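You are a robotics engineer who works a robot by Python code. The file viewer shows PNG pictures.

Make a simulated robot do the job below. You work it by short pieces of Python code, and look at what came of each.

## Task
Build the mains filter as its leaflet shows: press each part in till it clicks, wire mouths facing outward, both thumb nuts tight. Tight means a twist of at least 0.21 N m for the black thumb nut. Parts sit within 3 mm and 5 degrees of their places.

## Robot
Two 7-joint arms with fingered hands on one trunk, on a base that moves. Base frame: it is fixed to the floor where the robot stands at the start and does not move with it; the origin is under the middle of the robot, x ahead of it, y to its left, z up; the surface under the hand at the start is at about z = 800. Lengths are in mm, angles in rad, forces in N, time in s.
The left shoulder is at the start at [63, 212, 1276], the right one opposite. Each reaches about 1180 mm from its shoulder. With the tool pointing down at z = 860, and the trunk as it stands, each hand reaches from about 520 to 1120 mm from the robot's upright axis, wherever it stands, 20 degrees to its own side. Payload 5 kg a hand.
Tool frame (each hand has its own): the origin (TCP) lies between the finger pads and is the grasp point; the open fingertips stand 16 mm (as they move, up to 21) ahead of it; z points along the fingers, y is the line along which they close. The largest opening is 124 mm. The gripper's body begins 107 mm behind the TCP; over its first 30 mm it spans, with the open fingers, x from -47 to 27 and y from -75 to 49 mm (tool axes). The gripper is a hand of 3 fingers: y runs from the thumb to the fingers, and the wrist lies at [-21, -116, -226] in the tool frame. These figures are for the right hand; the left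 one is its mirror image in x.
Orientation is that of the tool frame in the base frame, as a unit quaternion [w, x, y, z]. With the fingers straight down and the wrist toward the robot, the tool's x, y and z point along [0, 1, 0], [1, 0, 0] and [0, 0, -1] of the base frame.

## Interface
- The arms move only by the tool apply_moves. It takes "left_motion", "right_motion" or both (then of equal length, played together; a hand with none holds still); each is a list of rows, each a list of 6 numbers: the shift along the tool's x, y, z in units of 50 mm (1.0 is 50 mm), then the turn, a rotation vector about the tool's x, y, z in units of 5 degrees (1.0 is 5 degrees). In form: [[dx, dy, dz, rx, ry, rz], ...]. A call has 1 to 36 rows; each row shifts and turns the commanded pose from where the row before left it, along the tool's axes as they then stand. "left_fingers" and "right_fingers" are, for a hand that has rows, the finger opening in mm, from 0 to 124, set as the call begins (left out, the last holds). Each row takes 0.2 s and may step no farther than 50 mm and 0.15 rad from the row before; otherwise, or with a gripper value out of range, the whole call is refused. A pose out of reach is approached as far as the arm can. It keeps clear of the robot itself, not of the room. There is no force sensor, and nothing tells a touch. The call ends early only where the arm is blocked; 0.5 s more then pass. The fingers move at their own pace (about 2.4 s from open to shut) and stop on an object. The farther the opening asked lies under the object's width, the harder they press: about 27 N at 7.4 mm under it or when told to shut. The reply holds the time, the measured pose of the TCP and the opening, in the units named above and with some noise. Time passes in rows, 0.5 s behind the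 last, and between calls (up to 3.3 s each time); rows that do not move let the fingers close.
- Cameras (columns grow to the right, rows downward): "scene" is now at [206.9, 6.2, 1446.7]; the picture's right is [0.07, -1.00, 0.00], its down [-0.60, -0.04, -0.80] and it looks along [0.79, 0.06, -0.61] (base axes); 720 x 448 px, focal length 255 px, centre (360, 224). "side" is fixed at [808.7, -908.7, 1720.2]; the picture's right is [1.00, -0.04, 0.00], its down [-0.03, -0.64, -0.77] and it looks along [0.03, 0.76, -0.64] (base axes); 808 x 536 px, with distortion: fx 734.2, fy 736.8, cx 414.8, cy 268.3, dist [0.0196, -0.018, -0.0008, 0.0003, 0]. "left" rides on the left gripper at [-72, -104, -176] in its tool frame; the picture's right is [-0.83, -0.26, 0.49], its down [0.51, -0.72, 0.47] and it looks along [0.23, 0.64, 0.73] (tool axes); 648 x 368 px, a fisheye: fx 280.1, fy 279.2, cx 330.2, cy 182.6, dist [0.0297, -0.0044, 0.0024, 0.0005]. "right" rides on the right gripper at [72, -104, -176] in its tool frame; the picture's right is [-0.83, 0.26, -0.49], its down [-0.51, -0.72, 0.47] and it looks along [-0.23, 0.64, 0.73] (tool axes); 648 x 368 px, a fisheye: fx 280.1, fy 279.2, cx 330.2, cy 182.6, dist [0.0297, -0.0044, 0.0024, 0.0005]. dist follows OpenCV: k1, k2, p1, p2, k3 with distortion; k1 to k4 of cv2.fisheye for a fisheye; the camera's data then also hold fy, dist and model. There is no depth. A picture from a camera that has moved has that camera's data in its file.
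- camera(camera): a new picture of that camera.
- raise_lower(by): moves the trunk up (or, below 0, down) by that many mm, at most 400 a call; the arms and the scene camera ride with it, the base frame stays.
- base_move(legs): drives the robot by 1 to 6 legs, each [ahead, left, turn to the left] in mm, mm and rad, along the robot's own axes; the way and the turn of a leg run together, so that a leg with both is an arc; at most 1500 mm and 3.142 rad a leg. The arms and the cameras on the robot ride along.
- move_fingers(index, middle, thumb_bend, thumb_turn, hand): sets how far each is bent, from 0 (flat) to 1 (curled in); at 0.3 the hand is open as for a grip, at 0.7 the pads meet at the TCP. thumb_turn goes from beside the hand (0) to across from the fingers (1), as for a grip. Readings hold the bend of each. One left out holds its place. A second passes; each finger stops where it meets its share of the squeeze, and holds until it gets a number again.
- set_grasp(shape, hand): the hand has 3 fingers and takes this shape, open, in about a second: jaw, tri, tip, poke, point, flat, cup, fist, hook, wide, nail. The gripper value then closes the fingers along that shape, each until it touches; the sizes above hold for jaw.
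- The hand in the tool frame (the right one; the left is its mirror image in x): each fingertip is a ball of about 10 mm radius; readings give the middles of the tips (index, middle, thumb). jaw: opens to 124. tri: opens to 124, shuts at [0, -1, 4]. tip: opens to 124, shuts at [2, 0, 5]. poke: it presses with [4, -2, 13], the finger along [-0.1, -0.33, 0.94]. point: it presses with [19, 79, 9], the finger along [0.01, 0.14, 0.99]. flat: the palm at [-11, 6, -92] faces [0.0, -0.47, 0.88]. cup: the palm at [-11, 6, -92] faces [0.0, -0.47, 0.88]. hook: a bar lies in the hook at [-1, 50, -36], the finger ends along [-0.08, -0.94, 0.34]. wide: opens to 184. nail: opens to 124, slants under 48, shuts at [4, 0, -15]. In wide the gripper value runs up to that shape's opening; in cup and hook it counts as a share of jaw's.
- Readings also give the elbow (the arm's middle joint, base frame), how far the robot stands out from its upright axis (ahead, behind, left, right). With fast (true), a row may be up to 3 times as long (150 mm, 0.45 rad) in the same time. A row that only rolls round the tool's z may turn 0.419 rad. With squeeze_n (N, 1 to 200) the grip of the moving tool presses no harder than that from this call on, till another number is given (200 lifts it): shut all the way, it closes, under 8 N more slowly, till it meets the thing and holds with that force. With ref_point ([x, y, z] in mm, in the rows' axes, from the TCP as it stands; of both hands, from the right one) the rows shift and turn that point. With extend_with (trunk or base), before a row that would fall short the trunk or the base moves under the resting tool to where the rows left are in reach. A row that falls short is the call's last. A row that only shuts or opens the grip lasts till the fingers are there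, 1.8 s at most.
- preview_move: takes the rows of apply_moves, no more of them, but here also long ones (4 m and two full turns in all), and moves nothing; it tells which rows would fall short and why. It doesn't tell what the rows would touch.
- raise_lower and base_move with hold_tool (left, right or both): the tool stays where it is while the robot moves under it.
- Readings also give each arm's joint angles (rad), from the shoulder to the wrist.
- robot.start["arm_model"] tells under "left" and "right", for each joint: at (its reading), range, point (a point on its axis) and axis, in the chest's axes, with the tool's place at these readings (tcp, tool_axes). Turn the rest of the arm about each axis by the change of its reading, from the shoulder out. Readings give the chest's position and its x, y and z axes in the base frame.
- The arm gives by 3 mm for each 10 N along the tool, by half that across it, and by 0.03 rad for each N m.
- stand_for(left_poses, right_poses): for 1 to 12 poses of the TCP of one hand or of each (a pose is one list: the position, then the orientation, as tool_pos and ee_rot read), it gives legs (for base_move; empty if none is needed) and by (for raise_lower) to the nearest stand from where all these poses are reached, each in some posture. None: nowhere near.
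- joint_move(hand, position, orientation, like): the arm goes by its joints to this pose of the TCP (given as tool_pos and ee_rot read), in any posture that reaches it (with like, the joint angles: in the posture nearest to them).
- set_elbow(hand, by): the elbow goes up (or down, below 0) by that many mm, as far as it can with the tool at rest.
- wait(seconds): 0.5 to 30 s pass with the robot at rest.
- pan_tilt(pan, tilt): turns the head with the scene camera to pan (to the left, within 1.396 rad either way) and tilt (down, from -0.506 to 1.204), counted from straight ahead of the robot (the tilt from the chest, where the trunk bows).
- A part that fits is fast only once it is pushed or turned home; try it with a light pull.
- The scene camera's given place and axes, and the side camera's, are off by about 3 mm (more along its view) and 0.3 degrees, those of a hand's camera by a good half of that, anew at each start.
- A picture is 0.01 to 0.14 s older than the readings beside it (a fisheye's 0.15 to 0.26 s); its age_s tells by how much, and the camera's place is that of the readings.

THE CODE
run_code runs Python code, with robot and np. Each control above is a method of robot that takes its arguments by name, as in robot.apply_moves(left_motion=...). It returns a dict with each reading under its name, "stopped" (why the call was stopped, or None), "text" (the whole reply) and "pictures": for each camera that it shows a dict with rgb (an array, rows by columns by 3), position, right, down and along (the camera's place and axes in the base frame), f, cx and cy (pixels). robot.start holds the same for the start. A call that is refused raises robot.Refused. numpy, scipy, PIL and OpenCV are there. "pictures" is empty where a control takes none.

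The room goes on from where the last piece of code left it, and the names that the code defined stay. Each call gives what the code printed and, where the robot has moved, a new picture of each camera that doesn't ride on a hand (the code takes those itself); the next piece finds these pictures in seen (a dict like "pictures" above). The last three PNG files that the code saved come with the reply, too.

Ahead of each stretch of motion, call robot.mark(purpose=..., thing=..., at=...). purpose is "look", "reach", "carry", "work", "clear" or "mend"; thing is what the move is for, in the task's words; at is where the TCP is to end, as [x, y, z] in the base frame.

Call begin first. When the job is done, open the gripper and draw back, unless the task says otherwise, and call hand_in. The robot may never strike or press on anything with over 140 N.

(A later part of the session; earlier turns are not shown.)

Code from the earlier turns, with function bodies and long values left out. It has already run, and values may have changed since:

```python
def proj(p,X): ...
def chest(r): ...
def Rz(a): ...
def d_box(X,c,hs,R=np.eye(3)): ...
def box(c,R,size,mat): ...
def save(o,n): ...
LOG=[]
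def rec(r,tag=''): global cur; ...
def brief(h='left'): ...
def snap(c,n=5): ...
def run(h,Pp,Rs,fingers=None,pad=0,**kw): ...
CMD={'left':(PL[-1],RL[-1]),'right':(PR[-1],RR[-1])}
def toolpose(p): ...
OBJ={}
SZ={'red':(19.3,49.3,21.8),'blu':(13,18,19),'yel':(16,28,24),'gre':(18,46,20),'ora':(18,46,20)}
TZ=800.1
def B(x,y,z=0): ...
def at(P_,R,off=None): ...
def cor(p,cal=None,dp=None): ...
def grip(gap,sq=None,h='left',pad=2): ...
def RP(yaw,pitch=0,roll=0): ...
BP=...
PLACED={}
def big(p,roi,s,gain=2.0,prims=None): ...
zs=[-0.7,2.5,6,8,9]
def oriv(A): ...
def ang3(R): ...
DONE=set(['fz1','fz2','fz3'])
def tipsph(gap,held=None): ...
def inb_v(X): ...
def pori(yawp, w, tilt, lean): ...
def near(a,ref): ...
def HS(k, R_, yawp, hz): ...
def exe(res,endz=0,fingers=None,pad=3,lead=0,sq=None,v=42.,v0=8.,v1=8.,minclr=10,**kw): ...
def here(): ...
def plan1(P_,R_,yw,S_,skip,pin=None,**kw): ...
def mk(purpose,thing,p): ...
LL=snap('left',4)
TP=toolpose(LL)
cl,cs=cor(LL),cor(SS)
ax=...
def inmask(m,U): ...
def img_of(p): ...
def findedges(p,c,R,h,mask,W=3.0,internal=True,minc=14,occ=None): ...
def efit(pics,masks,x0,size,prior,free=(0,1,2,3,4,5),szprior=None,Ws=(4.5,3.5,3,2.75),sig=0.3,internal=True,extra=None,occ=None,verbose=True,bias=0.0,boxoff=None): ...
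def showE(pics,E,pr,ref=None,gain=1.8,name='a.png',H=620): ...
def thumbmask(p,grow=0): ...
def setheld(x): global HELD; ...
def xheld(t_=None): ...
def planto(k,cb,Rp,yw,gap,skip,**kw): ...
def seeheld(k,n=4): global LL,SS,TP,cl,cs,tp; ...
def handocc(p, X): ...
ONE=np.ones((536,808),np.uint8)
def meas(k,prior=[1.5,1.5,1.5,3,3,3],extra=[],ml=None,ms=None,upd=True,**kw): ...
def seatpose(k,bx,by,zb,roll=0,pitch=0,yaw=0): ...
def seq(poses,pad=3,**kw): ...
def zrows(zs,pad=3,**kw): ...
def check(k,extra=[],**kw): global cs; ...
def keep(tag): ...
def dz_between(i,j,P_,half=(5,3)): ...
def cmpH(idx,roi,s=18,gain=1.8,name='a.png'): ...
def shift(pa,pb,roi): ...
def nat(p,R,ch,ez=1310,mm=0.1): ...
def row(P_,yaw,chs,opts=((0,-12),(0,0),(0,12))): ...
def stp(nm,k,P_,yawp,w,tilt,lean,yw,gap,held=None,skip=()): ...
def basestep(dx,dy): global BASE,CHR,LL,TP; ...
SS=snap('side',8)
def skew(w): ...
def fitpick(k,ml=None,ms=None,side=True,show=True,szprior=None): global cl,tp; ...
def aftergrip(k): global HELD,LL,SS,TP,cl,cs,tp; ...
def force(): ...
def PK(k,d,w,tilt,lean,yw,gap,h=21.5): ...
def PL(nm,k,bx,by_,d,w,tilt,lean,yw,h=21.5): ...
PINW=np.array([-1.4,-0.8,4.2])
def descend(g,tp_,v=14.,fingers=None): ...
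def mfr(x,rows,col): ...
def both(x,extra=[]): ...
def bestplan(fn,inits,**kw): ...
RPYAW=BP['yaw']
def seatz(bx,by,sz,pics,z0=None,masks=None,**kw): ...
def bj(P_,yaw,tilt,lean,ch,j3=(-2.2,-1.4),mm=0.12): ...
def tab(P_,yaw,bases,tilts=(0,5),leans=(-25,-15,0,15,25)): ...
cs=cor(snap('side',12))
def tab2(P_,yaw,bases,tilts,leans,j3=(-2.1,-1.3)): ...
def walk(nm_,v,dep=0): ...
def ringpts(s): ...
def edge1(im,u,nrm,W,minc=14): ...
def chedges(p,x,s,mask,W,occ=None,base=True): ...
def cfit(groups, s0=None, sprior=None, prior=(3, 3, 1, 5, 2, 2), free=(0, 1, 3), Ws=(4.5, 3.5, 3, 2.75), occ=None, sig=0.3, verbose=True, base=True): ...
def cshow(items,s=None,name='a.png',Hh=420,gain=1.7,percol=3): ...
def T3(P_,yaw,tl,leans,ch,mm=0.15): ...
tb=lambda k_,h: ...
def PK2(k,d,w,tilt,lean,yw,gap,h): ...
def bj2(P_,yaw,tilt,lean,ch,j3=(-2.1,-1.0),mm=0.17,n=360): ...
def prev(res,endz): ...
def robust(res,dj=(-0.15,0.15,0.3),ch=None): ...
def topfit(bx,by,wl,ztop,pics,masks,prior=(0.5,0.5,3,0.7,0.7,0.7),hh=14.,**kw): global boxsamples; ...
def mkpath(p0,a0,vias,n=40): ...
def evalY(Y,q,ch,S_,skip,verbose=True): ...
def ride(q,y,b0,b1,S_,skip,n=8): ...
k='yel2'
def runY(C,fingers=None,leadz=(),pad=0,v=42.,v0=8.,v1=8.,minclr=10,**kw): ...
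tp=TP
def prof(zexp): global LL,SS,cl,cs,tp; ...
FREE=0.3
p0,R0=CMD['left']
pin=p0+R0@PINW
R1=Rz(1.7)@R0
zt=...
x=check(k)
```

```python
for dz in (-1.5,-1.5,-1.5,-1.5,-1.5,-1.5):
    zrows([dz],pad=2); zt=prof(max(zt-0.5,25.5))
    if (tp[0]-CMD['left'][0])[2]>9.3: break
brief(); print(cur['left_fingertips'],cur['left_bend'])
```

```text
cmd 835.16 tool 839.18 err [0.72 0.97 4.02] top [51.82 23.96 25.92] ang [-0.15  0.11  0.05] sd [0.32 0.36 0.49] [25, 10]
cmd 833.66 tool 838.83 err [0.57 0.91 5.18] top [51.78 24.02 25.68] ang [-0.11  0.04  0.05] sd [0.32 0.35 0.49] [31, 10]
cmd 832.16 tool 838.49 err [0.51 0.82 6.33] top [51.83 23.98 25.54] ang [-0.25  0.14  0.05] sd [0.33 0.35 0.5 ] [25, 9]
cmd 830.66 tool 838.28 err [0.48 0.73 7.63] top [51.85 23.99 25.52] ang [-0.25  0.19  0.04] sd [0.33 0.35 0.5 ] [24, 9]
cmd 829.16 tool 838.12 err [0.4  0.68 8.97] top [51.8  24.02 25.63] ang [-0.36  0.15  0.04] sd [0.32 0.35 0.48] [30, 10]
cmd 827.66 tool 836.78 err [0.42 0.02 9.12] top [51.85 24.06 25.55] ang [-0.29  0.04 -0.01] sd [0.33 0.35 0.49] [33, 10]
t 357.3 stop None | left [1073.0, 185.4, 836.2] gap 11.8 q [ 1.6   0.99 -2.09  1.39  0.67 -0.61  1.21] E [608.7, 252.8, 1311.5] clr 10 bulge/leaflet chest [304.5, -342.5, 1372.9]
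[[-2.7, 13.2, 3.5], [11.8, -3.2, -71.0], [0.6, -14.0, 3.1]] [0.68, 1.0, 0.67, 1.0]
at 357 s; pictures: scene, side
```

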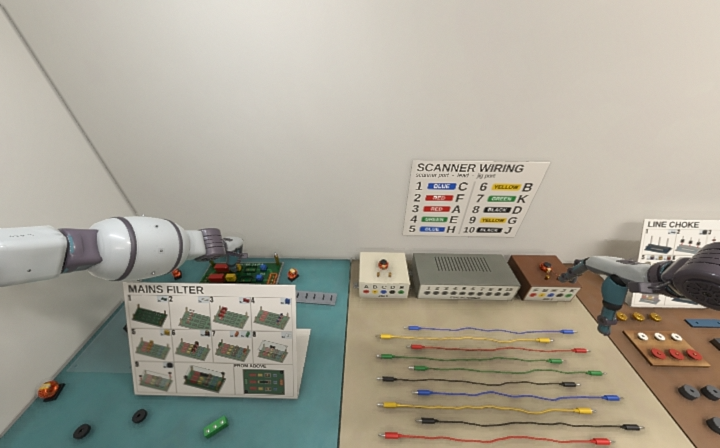

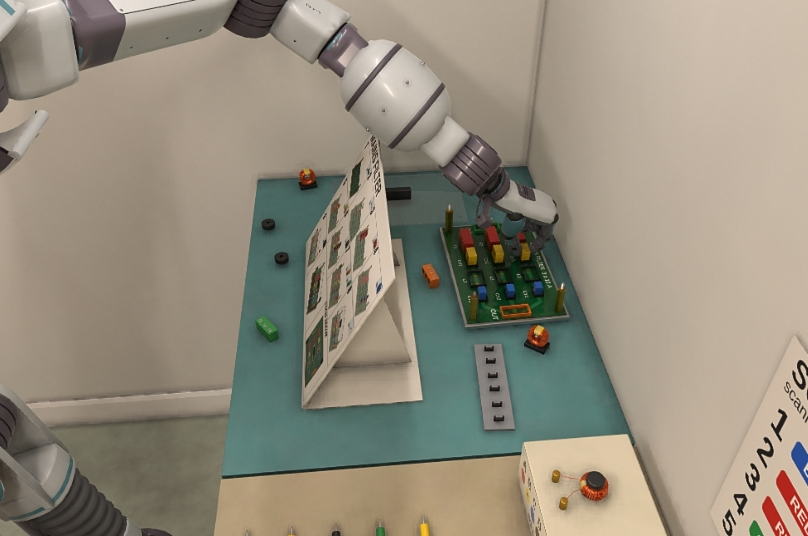

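```python
i0=keep('yel2 pressed B')
zrows([2.5,6,9,10.8,11.4]); zt=prof(25.8); brief()
```

```text
cmd 839.06 tool 838.43 err [ 0.44  0.53 -0.63] top [51.8  24.07 25.85] ang [-0.38  0.18  0.02] sd [0.33 0.35 0.5 ] [33, 10]
t 359.0 stop None | left [1072.1, 185.0, 838.0] gap 10.5 q [ 1.62  0.99 -2.11  1.4   0.67 -0.61  1.21] E [607.9, 255.4, 1319.4] clr 13 bulge/leaflet chest [308.3, -340.5, 1372.4]
at 359 s; pictures: scene, side
```

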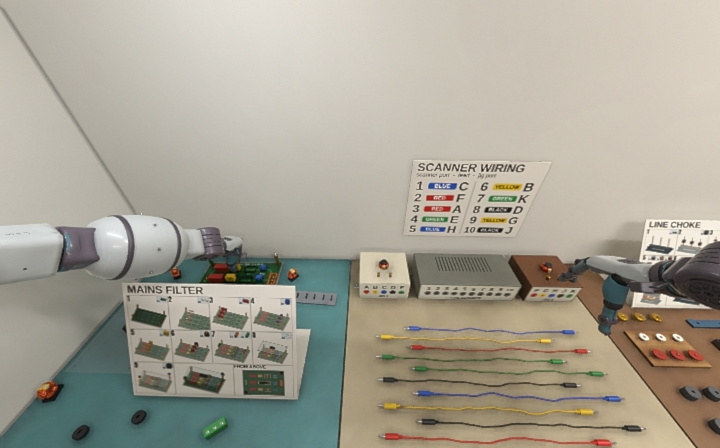

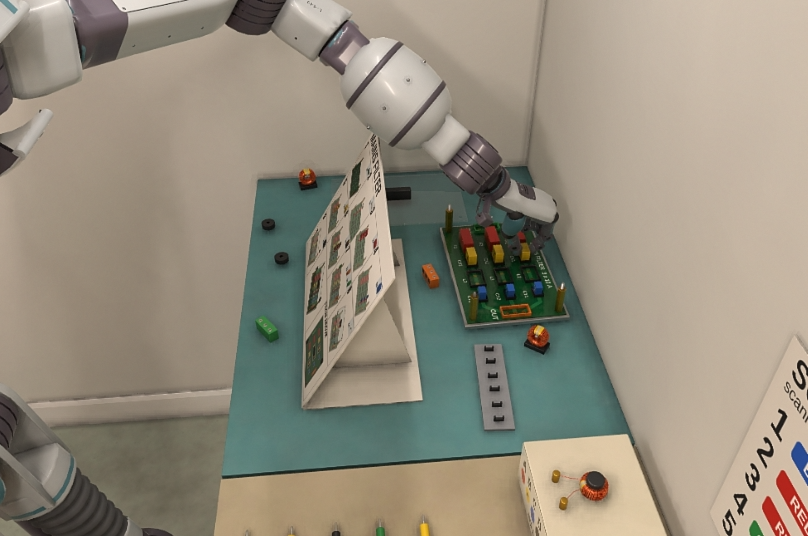

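```python
zrows([0.7]); zt=prof(25.8); zt=prof(25.8); brief()
```

```text
cmd 839.76 tool 838.41 err [ 0.29  0.48 -1.34] top [51.79 24.07 25.79] ang [-0.37  0.16  0.  ] sd [0.33 0.35 0.5 ] [33, 10]
cmd 839.76 tool 838.42 err [ 0.29  0.48 -1.34] top [51.79 24.08 25.82] ang [-0.37  0.16  0.  ] sd [0.33 0.35 0.5 ] [32, 10]
t 359.9 stop None | left [1072.1, 185.0, 837.9] gap 10.5 q [ 1.62  0.99 -2.11  1.4   0.67 -0.61  1.21] E [607.9, 255.4, 1319.4] clr 13 bulge/leaflet chest [308.3, -340.5, 1372.5]
at 360 s; pictures: scene, side
```

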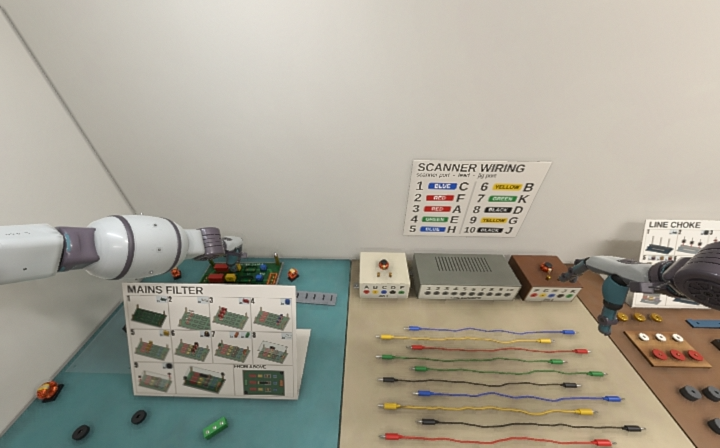

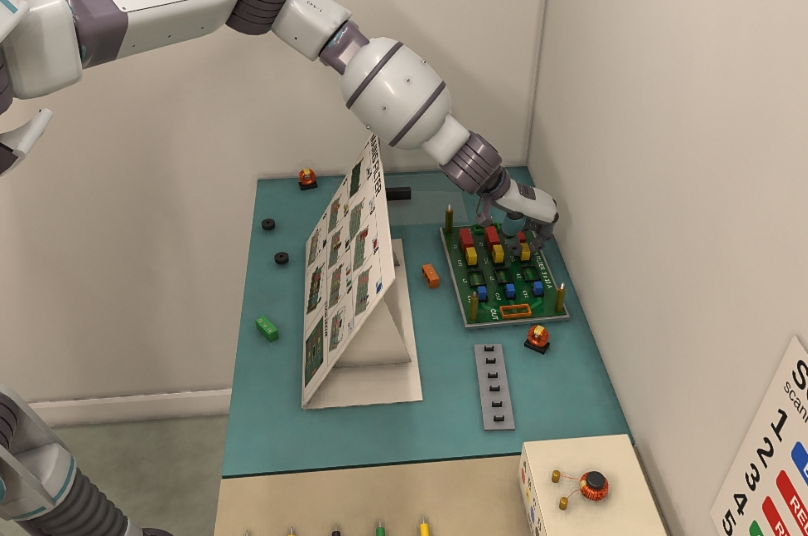

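```python
PLACED['CX1']=[box(B(52,23.9,12.9),Rz(BP['yaw']),SZ['yel'],'yel')]; DONE.add('yel2'); OBJ['yel2']['c']=B(52,23.9,12.9)
k='yel1'; g=at(B(0,23.85,26.9-4.4),pori(BP['yaw'],15.7,3,-7),PINW); ag=near(ang3(g[1]),10)
q,p0,a0,ch=here(); pg=g[0]-np.array([0.5,0,-0.2])
C,Y=mkpath(p0,a0,[np.r_[p0+[0,0,22],a0],np.r_[p0+[-3,0,42],a0],np.r_[pg+[3,0,42],ag],np.r_[pg+[0,0,30],ag],np.r_[pg+[0,0,20],ag]],n=20)
S_=np.array([(-2,21,5,11),(-2,24,14,5.5),(0,-22,3,11.5),(-3,36.6,-14,11),(0,-31.6,-18,13)],float)
def dparts(Y,S_):
    X=(Y[:,None,:3]+np.einsum('nij,kj->nki',oriv(Y[:,3:]),S_[:,:3])); out=[]
    for nm_,v in PLACED.items():
        for p_ in v:
            if p_['t']=='box': out.append((d_box(X.reshape(-1,3),p_['c'],p_['h'],p_['R']).reshape(len(Y),-1)-S_[:,3]).min(1))
    return np.min(out,0)
qs,c,_=evalY(Y,q,ch,S_,(k,),verbose=False); print(c.round(0)); print(dparts(Y,S_).round(1)); print(dparts(np.array([np.r_[pg+[0,0,z],ag] for z in (20,10,0,-2)]),S_).round(1))
```

```text
[15. 21. 23. 24. 26. 28. 31. 35. 40. 45. 48. 48. 48. 48. 47. 45. 43. 41. 38. 34.]
[ 1.3  2.1  6.5 11.3 14.9 16.8 18.  19.  20.1 21.1 21.4 21.2 21.3 21.6 21.6 21.2 19.1 16.  12.5  8.9]
[8.9 3.2 2.3 1.9]
at 360 s; pictures: none, as the robot has not moved
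```

```python
mk('mend','yellow capacitor',g[0])
runY(C,fingers=25,leadz=(-1.0,-1.0),pad=3,v=16.); YAW=10
seeheld(None); print('vs goal',tp[0]-g[0])
x_,E=topfit(0,23.9,SZ['yel'][:2],26.5,[cl,cs],[thumbmask(LL),ONE])
for bx in (-52,52): _=topfit(bx,23.9,SZ['yel'][:2],26,[cl,cs],[thumbmask(LL),ONE])
for bx in (-52,0,52): _=topfit(bx,-79,SZ['blu'][:2],20.5,[cl,cs],[thumbmask(LL),ONE],hh=11.)
save(big(cl,(250,100,560,368),4,gain=1.5),'b.png')
```

```text
rows 7 minclr 23 pip/Bwall margin 0.43 pred [ 1.7   1.09 -2.14  1.54  0.83 -0.66  1.1 ]
t 362.8 stop None | left [1019.2, 182.6, 862.0] gap 26.6 q [ 1.68  1.1  -2.12  1.54  0.83 -0.66  1.09] E [566.9, 281.1, 1338.4] clr 30 bulge/leaflet chest [306.6, -339.8, 1371.9]
dp [0.85 0.58 0.97 0.06 0.02 0.03] n 19 rms 0.29 max 0.95
tool [1019.59  181.63  862.37] [ 9.54  2.44 -7.3 ] err [-0.7   1.37 -0.14] [-0.18  0.   -0.09] tips [[-2.1, 22.2, 4.5], [0.1, -24.3, 3.1]] gap 26.6
vs goal [-1.2   1.37 20.06]
top [ 0.12 24.06 27.4 ] ang [-0.33 -0.01 -0.08] sd [0.3  0.36 0.63] [50, 11]
top [-52.04  24.01  26.31] ang [-0.17  0.26  0.21] sd [0.15 0.39 0.66] [57, 12]
top [51.93 23.91 25.65] ang [-0.18  0.25 -0.26] sd [0.34 0.34 0.51] [54, 13]
top [-51.71 -78.46  20.64] ang [-0.62 -0.03  0.04] sd [0.22 0.11 0.84] [38, 6]
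top [  0.18 -79.26  21.04] ang [-0.36  0.15 -0.17] sd [0.36 0.12 0.73] [48, 6]
top [ 52.17 -79.04  21.43] ang [-0.21  0.11 -0.05] sd [0.44 0.15 0.62] [42, 6]
at 363 s; pictures: scene, side, b.png
```

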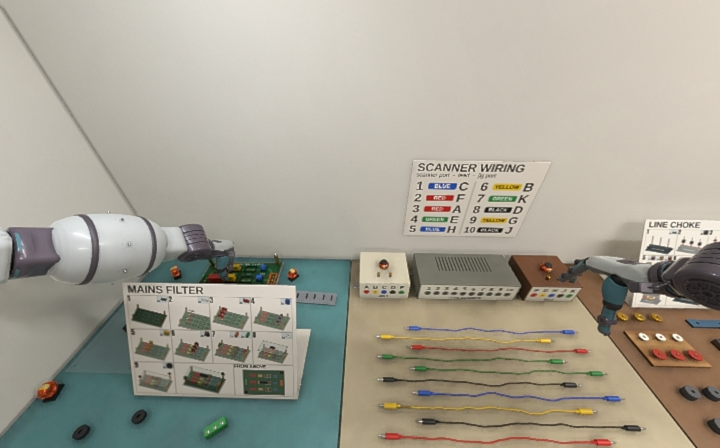

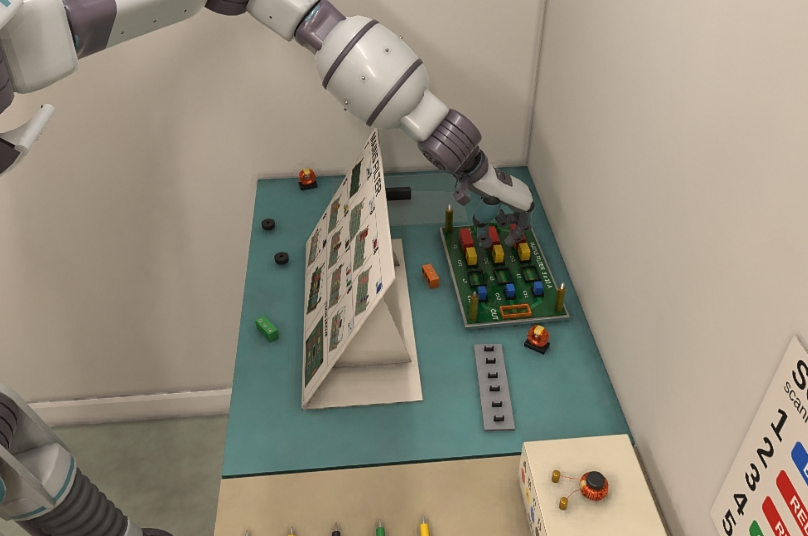

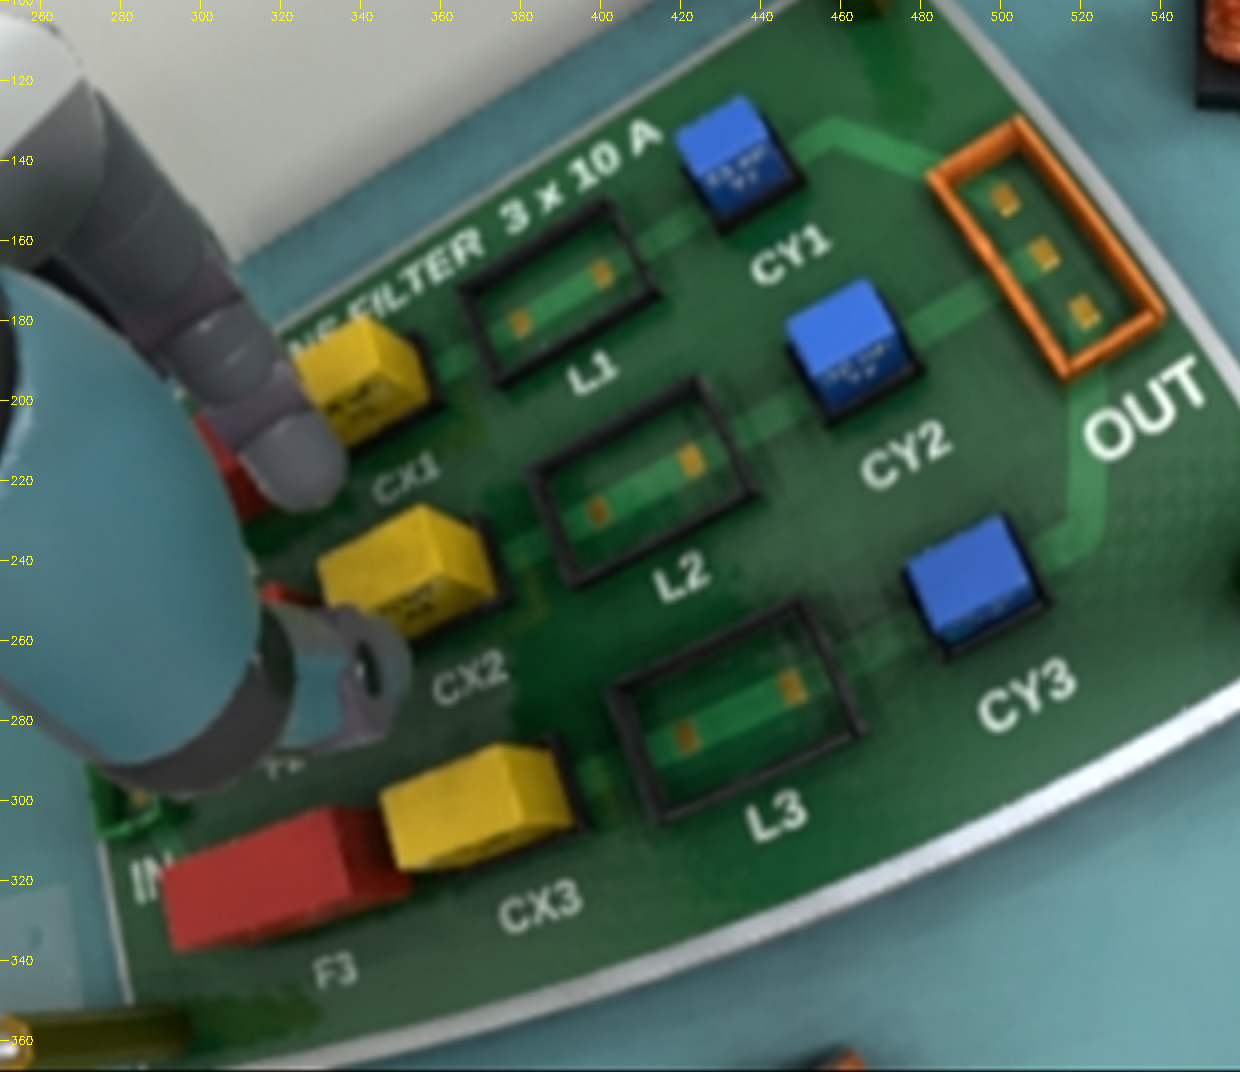

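```python
import inspect
mk('mend','yellow capacitor',g[0])
descend(g,tp); grip(0,sq=14,pad=1); brief()
seeheld(None)
print('force',force(),'FREE',FREE)
x,E=topfit(0,23.9,SZ['yel'][:2],27,[cl,cs],[thumbmask(LL),ONE])
both(x)
```

```text
t 365.5 stop None | left [1021.0, 180.2, 842.0] gap 13.7 q [ 1.65  1.07 -2.13  1.51  0.79 -0.64  1.15] E [580.8, 278.7, 1332.5] clr 16 bulge/leaflet chest [306.4, -340.3, 1373.5]
dp [ 1.56 -0.43 -0.53  0.02  0.02 -0.02] n 18 rms 0.31 max 0.84
tool [1021.12  179.59  842.61] [10.05  2.34 -7.35] err [-0.36  0.7   0.16] [ 0.15 -0.1  -0.22] tips [[-3.0, 13.8, 4.5], [-0.4, -16.8, 2.7]] gap 13.7
force -0.46360065471139933 FREE 0.3
top [-0.09 24.12 27.05] ang [-0.02 -0.22  0.03] sd [0.3  0.36 0.6 ] [34, 12]
at 365 s; pictures: scene, side, a.png
```

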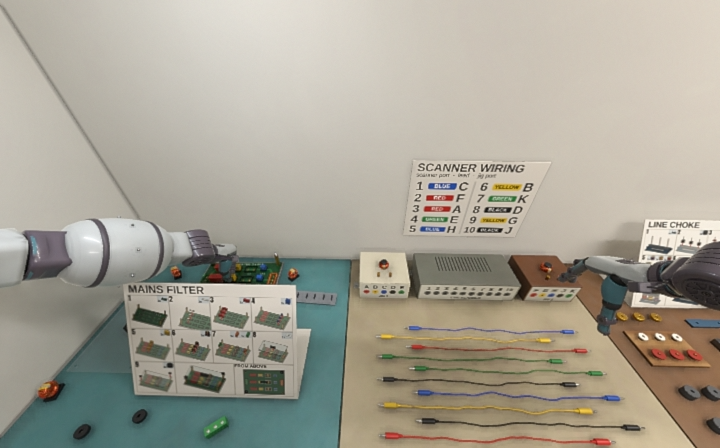

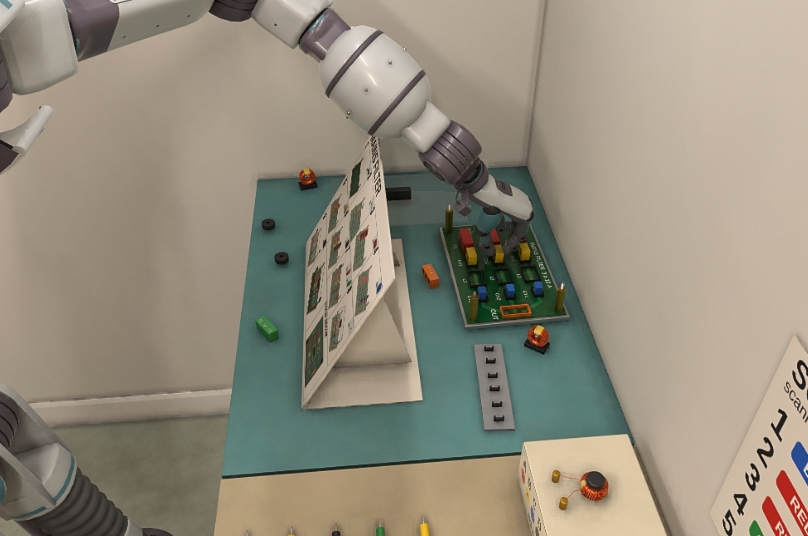

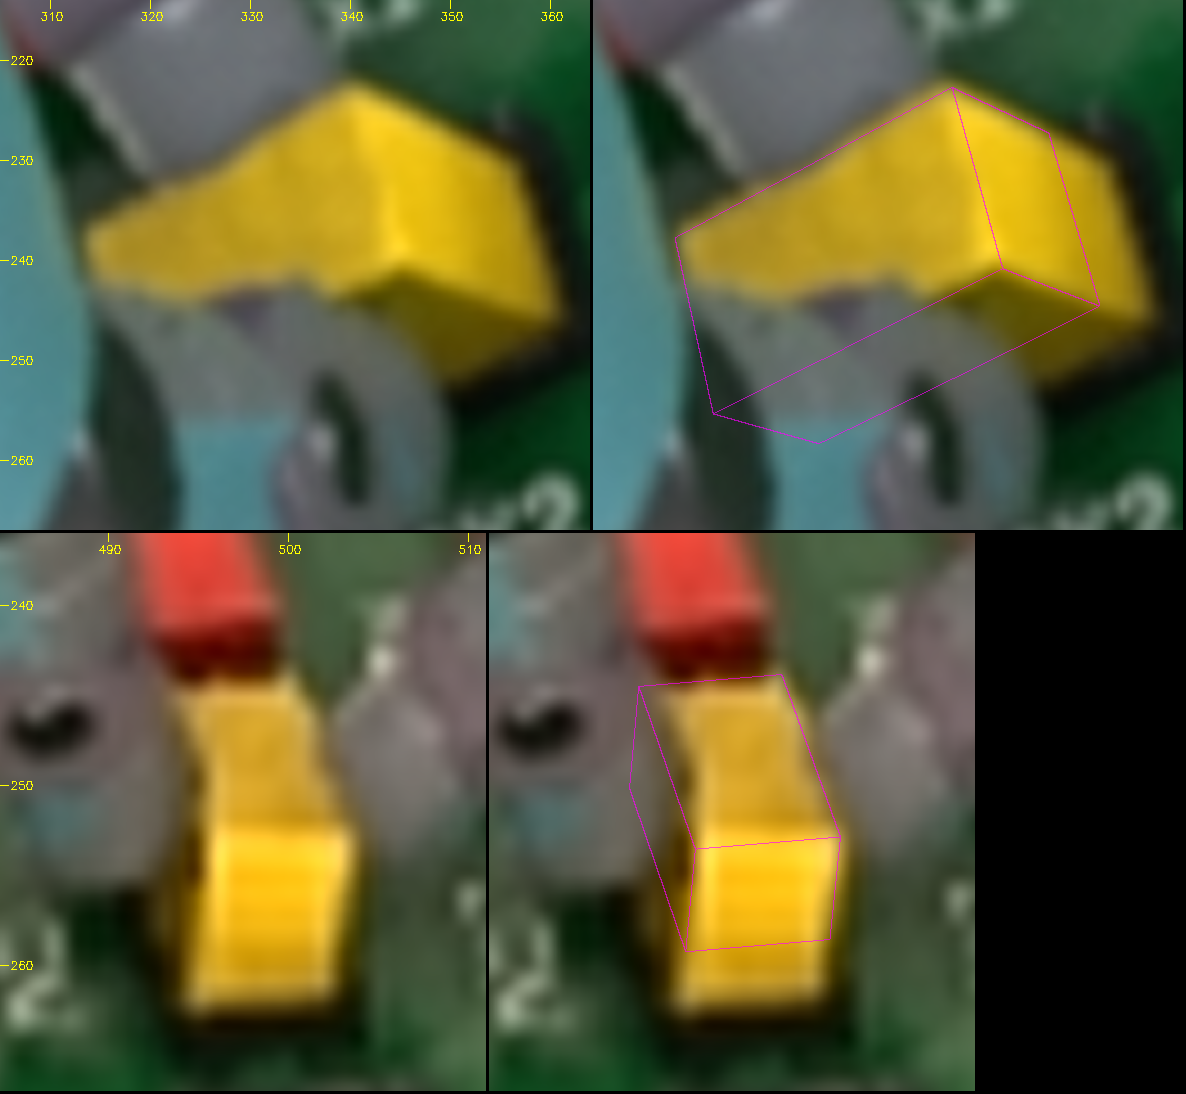

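```python
h0=keep('y2_before')
mk('work','yellow capacitor',g[0]-[0,0,2])
zrows([-2.5,-5,-7,-8.5,-9.3]); brief()
seeheld(None); print('force',force())
h1=keep('y2_press')
x,E=topfit(0,23.9,SZ['yel'][:2],26,[cl,cs],[thumbmask(LL),ONE])
cmpH([h0,h1],(486,236,512,268))
```

```text
t 367.2 stop None | left [1021.5, 181.2, 838.8] gap 14.1 q [ 1.64  1.06 -2.12  1.5   0.79 -0.63  1.15] E [579.2, 275.1, 1328.1] clr 15 bulge/leaflet chest [304.3, -342.4, 1373.8]
dp [1.17 1.75 0.26 0.01 0.   0.  ] n 19 rms 0.30 max 0.91
tool [1021.8   178.92  840.48] [10.09  2.25 -7.37] err [0.31 0.04 7.34] [ 0.19 -0.19 -0.24] tips [[-3.0, 13.8, 4.5], [-0.4, -16.8, 2.7]] gap 14.1
force 23.456132631682976
top [ 0.21 23.73 26.4 ] ang [-0.13  0.03  0.06] sd [0.29 0.36 0.56] [24, 12]
at 367 s; pictures: scene, side, a.png
```

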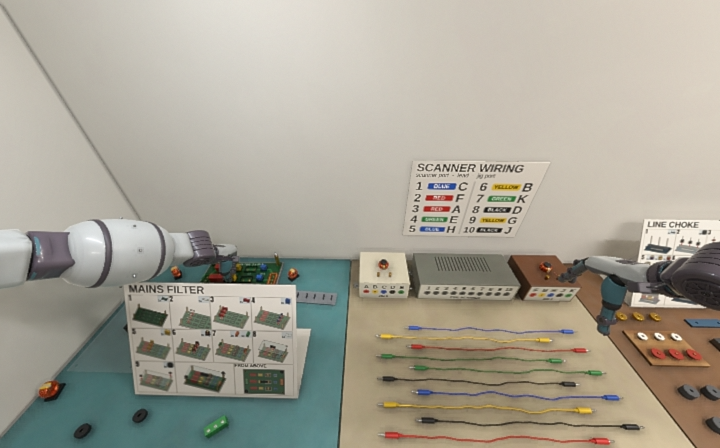

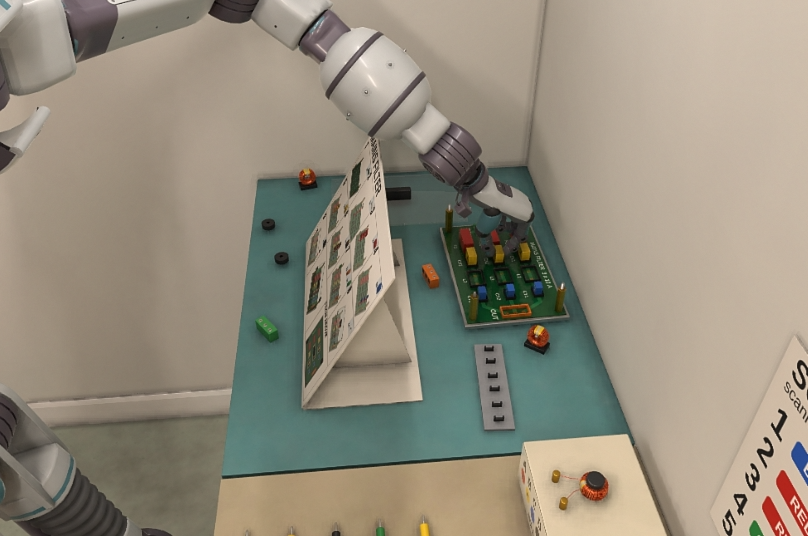

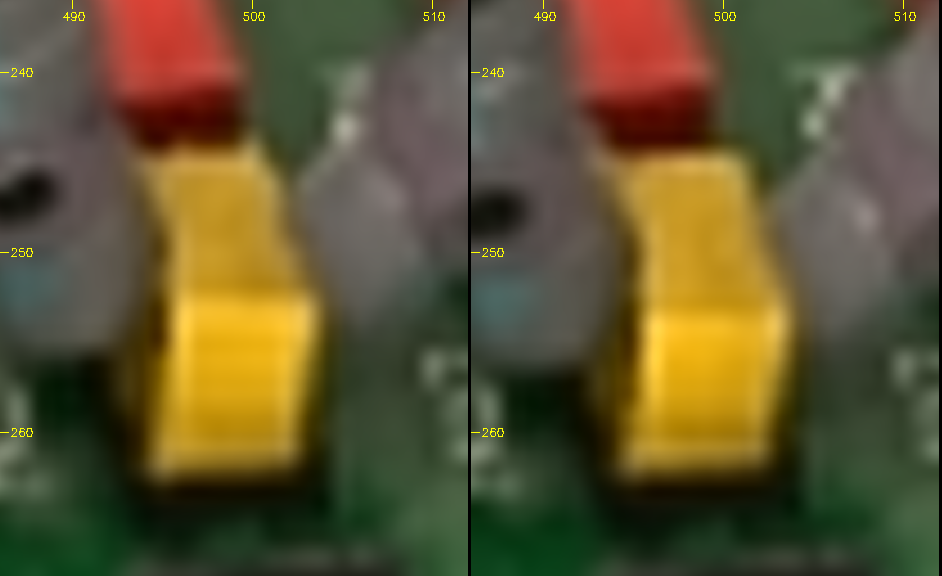

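```python
S10=snap('side',16); c10=cor(S10)
for bx in (-52,0,52):
    topfit(bx,23.85,SZ['yel'][:2],26,[c10],[ONE],prior=(0.3,0.15,3,0.5,0.5,0.5))
save(big(c10,(460,236,536,272),14,1.6),'a.png')
```

```text
top [-52.06  23.85  25.61] ang [-0.03  0.04 -0.02] sd [0.26 0.15 0.72] [12]
top [ 0.04 23.84 26.17] ang [-0.   -0.    0.01] sd [0.26 0.15 0.69] [12]
top [51.96 23.86 25.76] ang [-0.02 -0.   -0.  ] sd [0.28 0.15 1.63] [7]
at 367 s; pictures: a.png
```

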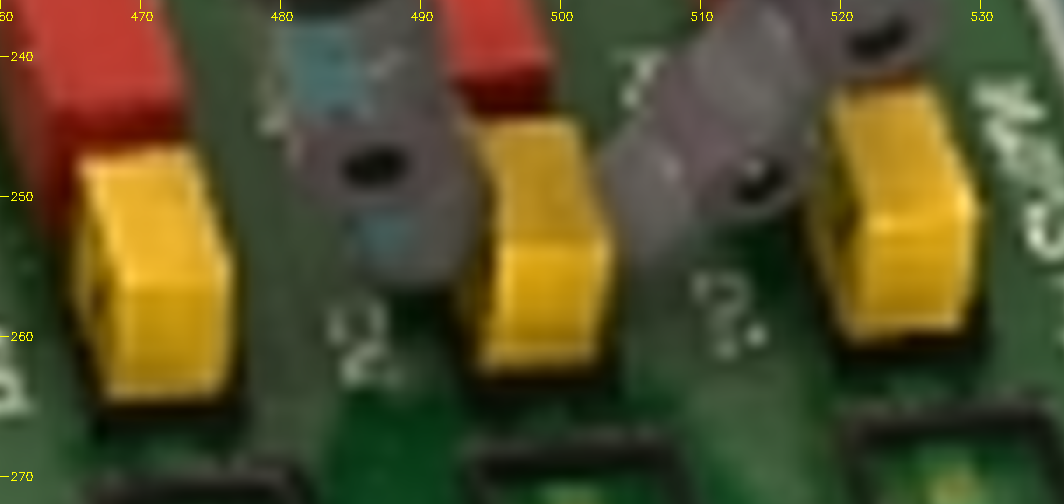

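```python
from scipy.ndimage import map_coordinates
def vprof(pic,bx,by,zs,dxs=(-3,-1.5,0,1.5,3)):
    im=pic['rgb'].astype(float); out=[]
    for dx in dxs:
        uv=proj(pic,np.array([B(bx+dx,by,z) for z in zs]))
        out.append([map_coordinates(im[...,c],[uv[:,1],uv[:,0]],order=3) for c in range(3)])
    return np.mean(out,0)
import matplotlib; matplotlib.use('Agg'); import matplotlib.pyplot as plt
zs=np.linspace(-5,65,281); fig,ax=plt.subplots(3,1,figsize=(11,10))
for bx in(-52,0,52):
    p=vprof(c10,bx+1,23.85-14,zs)
    for c in range(3): ax[c].plot(zs,p[c],label=str(bx))
for a in ax: a.grid(); a.legend(); a.set_xticks(range(-4,66,4))
plt.tight_layout(); plt.savefig('a.png')
```

```text
Traceback (most recent call last):
  File "code294", line 8, in <module>
    import matplotlib; matplotlib.use('Agg'); import matplotlib.pyplot as plt
    ^^^^^^^^^^^^^^^^^
ModuleNotFoundError: No module named 'matplotlib'
at 367 s; pictures: none, as the robot has not moved
```

```python
import cv2
def plot(xs,curves,W=1100,H=330,ylim=None,step=4):
    im=np.full((H,W,3),255,np.uint8); lo,hi=ylim or (min(map(np.min,curves)),max(map(np.max,curves))); X=(xs-xs[0])/(xs[-1]-xs[0])*(W-1)
    for t in np.arange(np.ceil(xs[0]/step)*step,xs[-1],step):
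        u=int((t-xs[0])/(xs[-1]-xs[0])*(W-1)); cv2.line(im,(u,0),(u,H),(220,220,220),1); cv2.putText(im,'%g'%t,(u+2,H-4),0,0.4,(0,0,0))
    for c,col in zip(curves,[(255,0,0),(0,160,0),(0,0,255),(200,0,200),(0,180,180)]):
        cv2.polylines(im,[np.c_[X,(H-15)-(c-lo)/(hi-lo)*(H-20)].round().astype(np.int32)],False,col,1,cv2.LINE_AA)
    return im
zs=np.linspace(-5,65,281); P3=[vprof(c10,bx+1,23.85-14,zs,(-1.5,0,1.5)) for bx in(-52,0,52)]
save(np.vstack([plot(zs,[p[c] for p in P3]) for c in range(3)]),'a.png')
```

```text
at 367 s; pictures: a.png
```

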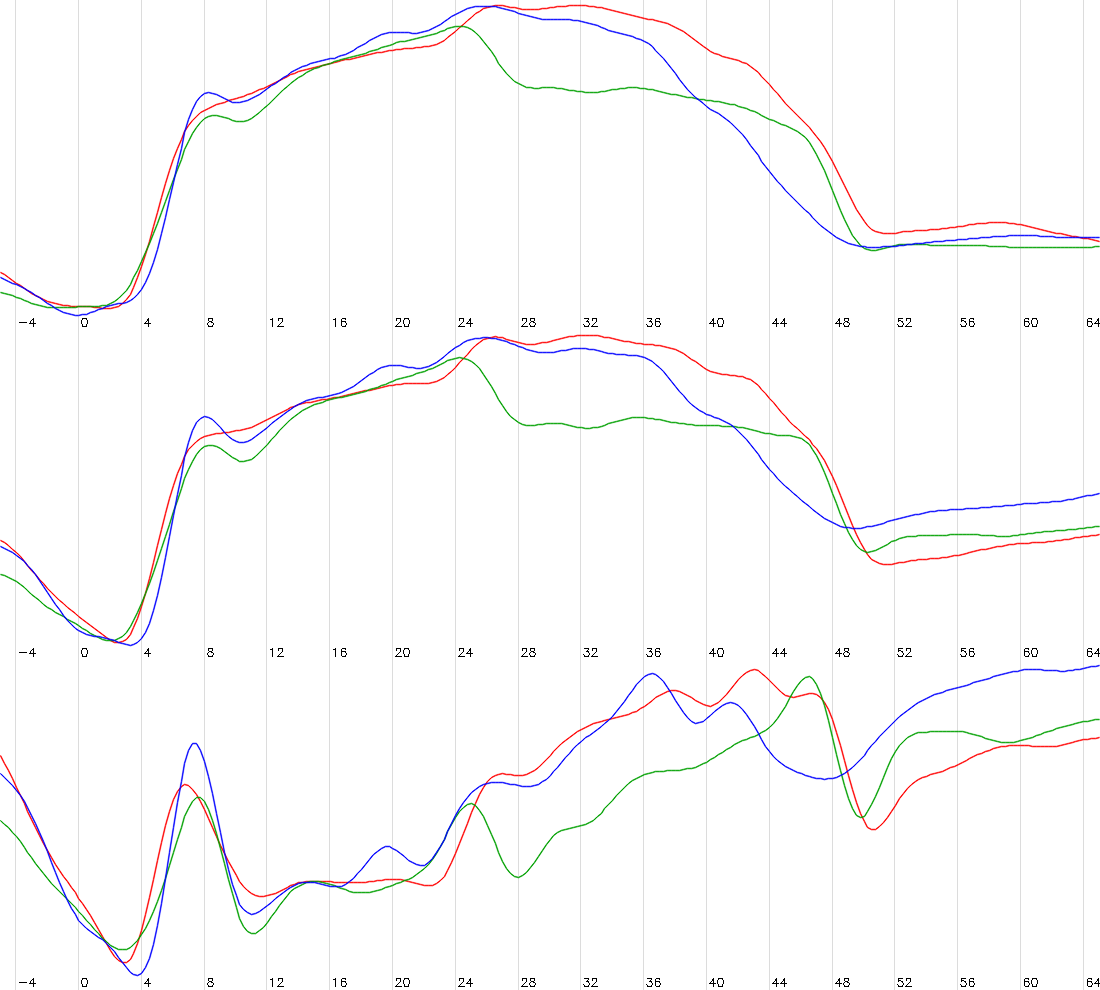

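```python
zrows([-1.0,-1.0,3,6.5,8.7,9.5]); brief()
seeheld(None); print('force',force())
h2=keep('y2_pull')
x,E=topfit(0,23.9,SZ['yel'][:2],26,[cl,cs],[thumbmask(LL),ONE])
cmpH([h0,h1,h2],(486,236,508,268),16)
```

```text
t 369.1 stop None | left [1020.8, 181.1, 841.1] gap 12.9 q [ 1.65  1.07 -2.12  1.51  0.79 -0.64  1.14] E [580.0, 276.4, 1327.9] clr 17 bulge/leaflet chest [306.7, -341.0, 1374.2]
dp [ 0.49  0.31  0.37 -0.03 -0.01  0.05] n 19 rms 0.28 max 0.87
tool [1021.72  179.47  842.17] [10.02  2.39 -7.38] err [ 0.24  0.58 -0.48] [ 0.12 -0.04 -0.26] tips [[-3.0, 13.8, 4.5], [-0.4, -16.8, 2.7]] gap 12.9
force -2.5844658803575844
top [ 0.04 23.86 26.49] ang [-0.19 -0.04  0.05] sd [0.3  0.36 0.58] [32, 12]
at 369 s; pictures: scene, side, a.png
```

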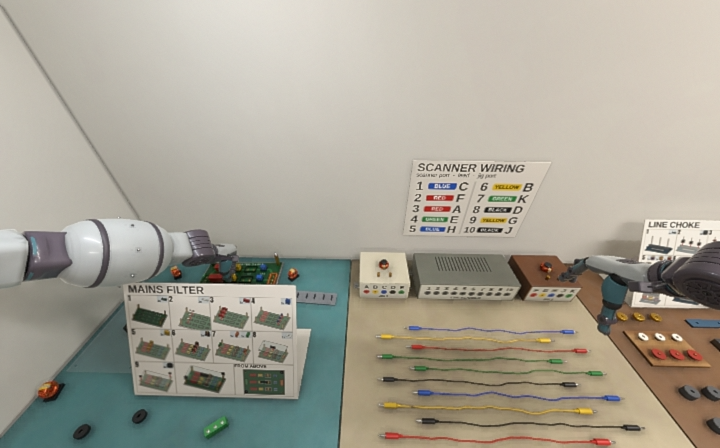

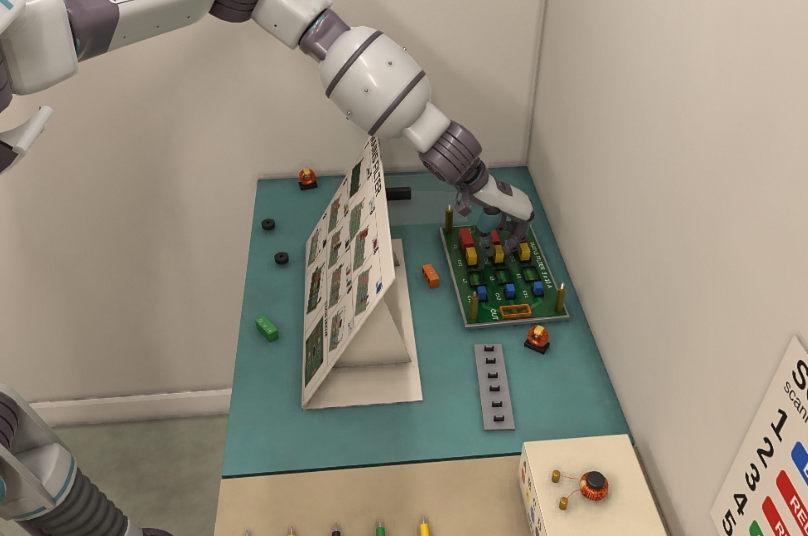

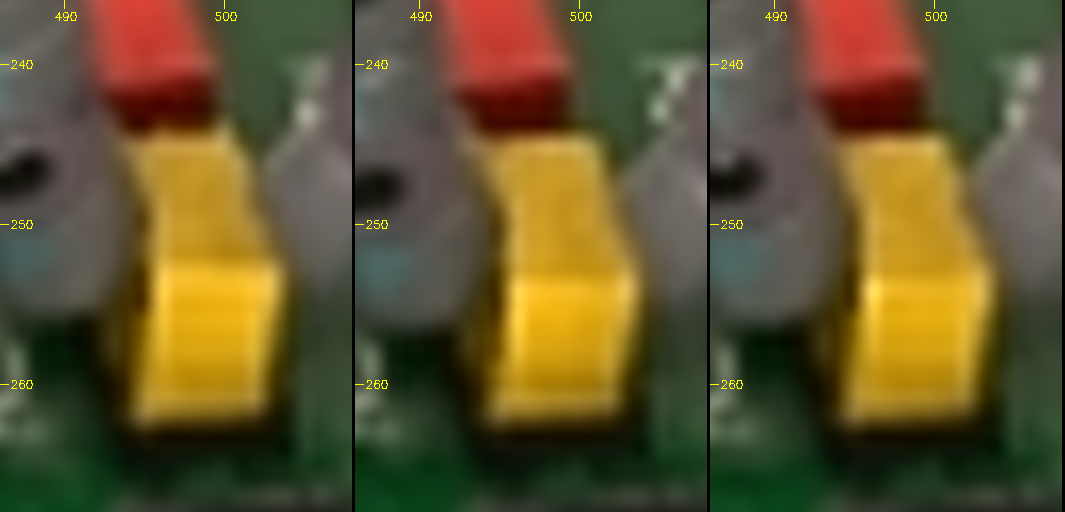

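```python
k='ch1'; o=OBJ[k]; ZC=32.5
ch=chest(cur)
for tl in (-1,):
    print('pick',T3(np.r_[o['c'][:2],TZ+ZC],58,tl,(-20,-10,-5,0,10),ch))
    print('L2  ',T3(B(0,-28,ZC),9,tl,(-20,-10,-5,0,10),ch))
    print('L1  ',T3(B(52,-28,ZC),9,tl,(-20,-10,-5,0,10),ch))
    print('L3  ',T3(B(-52,-28,ZC),9,tl,(-20,-10,-5,0,10),ch))
    print('L3r ',T3(B(-52,-28,ZC),-171,tl,(-20,-10,-5,0,10),ch))
Rg=pori(o['yaw'],19.7,-1,-6); Pg=np.r_[o['c'][:2],TZ+ZC]; g=at(Pg,Rg,PINW); print(g[0],ang3(Rg))
res=bestplan(lambda **kw:plan1(Pg,Rg,58,tipsph(34),('CX2','ch1'),pin=PINW,up=(22,35),gens=35,ldes=20,**kw),[None,np.r_[20,20,0,0,30,0,0,0,0,0,30,0,0,0]])
robust(res)
```

```text
pick  34  56  51  41  14
L2     9  14  15  15  10
L1    19  20  20  21  18
L3    -6 -10 -12 -13 -16
L3r    -   -   -  13   7
[1060.57  -37.42  838.74] [58.77 -1.37 -5.93]
cost 417 len 284 zmax 881 | clr min 18 end 44 low 13 | margin 0.45 J6max -0.63 | qend [ 1.55  0.62 -1.98  1.43  0.88 -1.42  2.06]
cost 416 len 284 zmax 884 | clr min 18 end 44 low 13 | margin 0.45 J6max -0.63 | qend [ 1.55  0.62 -1.97  1.43  0.87 -1.42  2.06]
[[1021.  179.  843.   10.    2.   -7.]
 [1023.  169.  872.   12.    2.   -7.]
 [1029.  136.  876.   20.    2.   -7.]
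 [1035.  102.  877.   28.    2.   -6.]
 [1037.   85.  878.   32.    2.   -6.]
 [1039.   72.  880.   35.    2.   -6.]
 [1043.   46.  883.   41.    1.   -6.]
 [1052.    3.  883.   50.   -0.   -6.]
 [1059.  -32.  879.   58.   -1.   -6.]]
c [18. 36. 38. 40. 41. 42. 43. 44. 45. 45. 46. 46. 47. 48. 48. 49. 49. 50. 50. 51. 51. 52. 52. 53. 55. 56. 58. 60. 62. 62. 62. 62. 61. 61. 61. 44.]
low [ 0. 11. 13. 15. 17. 19. 21. 25. 29. 34. 35. 31. 29. 28. 28. 28. 28. 27. 27. 27. 28. 28. 29. 30. 32. 27. 21. 18. 17. 19. 22. 26. 29. 32. 32. 15.]
-0.15 [26. 44. 46. 47. 49. 51. 52. 53. 54. 55. 56. 57. 57. 58. 59. 60. 60. 61. 61. 62. 62. 63. 64. 65. 65. 64. 64. 63. 63. 62. 62. 62. 61. 61. 61. 56.]
0.15 [10. 29. 30. 32. 34. 35. 35. 35. 36. 37. 38. 37. 37. 38. 39. 39. 40. 40. 41. 41. 42. 41. 41. 43. 44. 46. 48. 48. 50. 52. 54. 54. 54. 53. 51. 29.]
0.3 [ 3. 21. 23. 25. 27. 26. 27. 28. 29. 28. 28. 29. 28. 28. 29. 30. 30. 31. 31. 32. 30. 31. 32. 33. 34. 34. 36. 38. 38. 39. 40. 38. 38. 37. 36. 14.]
at 369 s; pictures: none, as the robot has not moved
```

```python
mk('clear','yellow capacitor',CMD['left'][0]+[0,0,25])
mk('reach','choke',g[0])
exe(res,endz=30,fingers=34,lead=2); YAW=58
PLACED['CX2']=[box(B(0,23.85,12.9),Rz(RPYAW),SZ['yel'],'yel')]
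def seech(n=4):
    global LL,SS,TP,cl,cs,tp
    LL=snap('left',n); SS=snap('side',n+2); TP=toolpose(LL); tp=TP; cl,cs=cor(LL),cor(SS)
    print('tool',TP[0],ang3(TP[1]),'err',TP[0]-CMD['left'][0],'tips',cur['left_fingertips'][::2],'gap',cur['left_finger_gap'])
seech(); x0=np.r_[o['c'][:2],TZ,o['yaw'],0,0]
cshow([(x0,cl,None),(x0,cs,None)],Hh=600,name='a.png')
save(big(cl,(0,0,648,368),2,1.5),'b.png')
```

```text
rows 10 minclr 28 bulge/leaflet margin 0.45 dq 0.15 pred [ 1.58  0.65 -1.95  1.48  0.89 -1.46  2.05]
t 373.3 stop None | left [1059.4, -35.8, 867.9] gap 34.4 q [ 1.6   0.64 -1.97  1.48  0.89 -1.45  2.06] E [724.1, 134.3, 1302.6] clr 60 bulge/leaflet chest [305.5, -341.6, 1372.6]
tool [1058.59  -37.49  869.47] [58.77 -1.42 -6.12] err [-1.98 -0.06  0.73] tips [[-0.9, 26.6, 5.3], [0.3, -28.0, 2.6]] gap 34.4
at 373 s; pictures: scene, side, a.png, b.png
```

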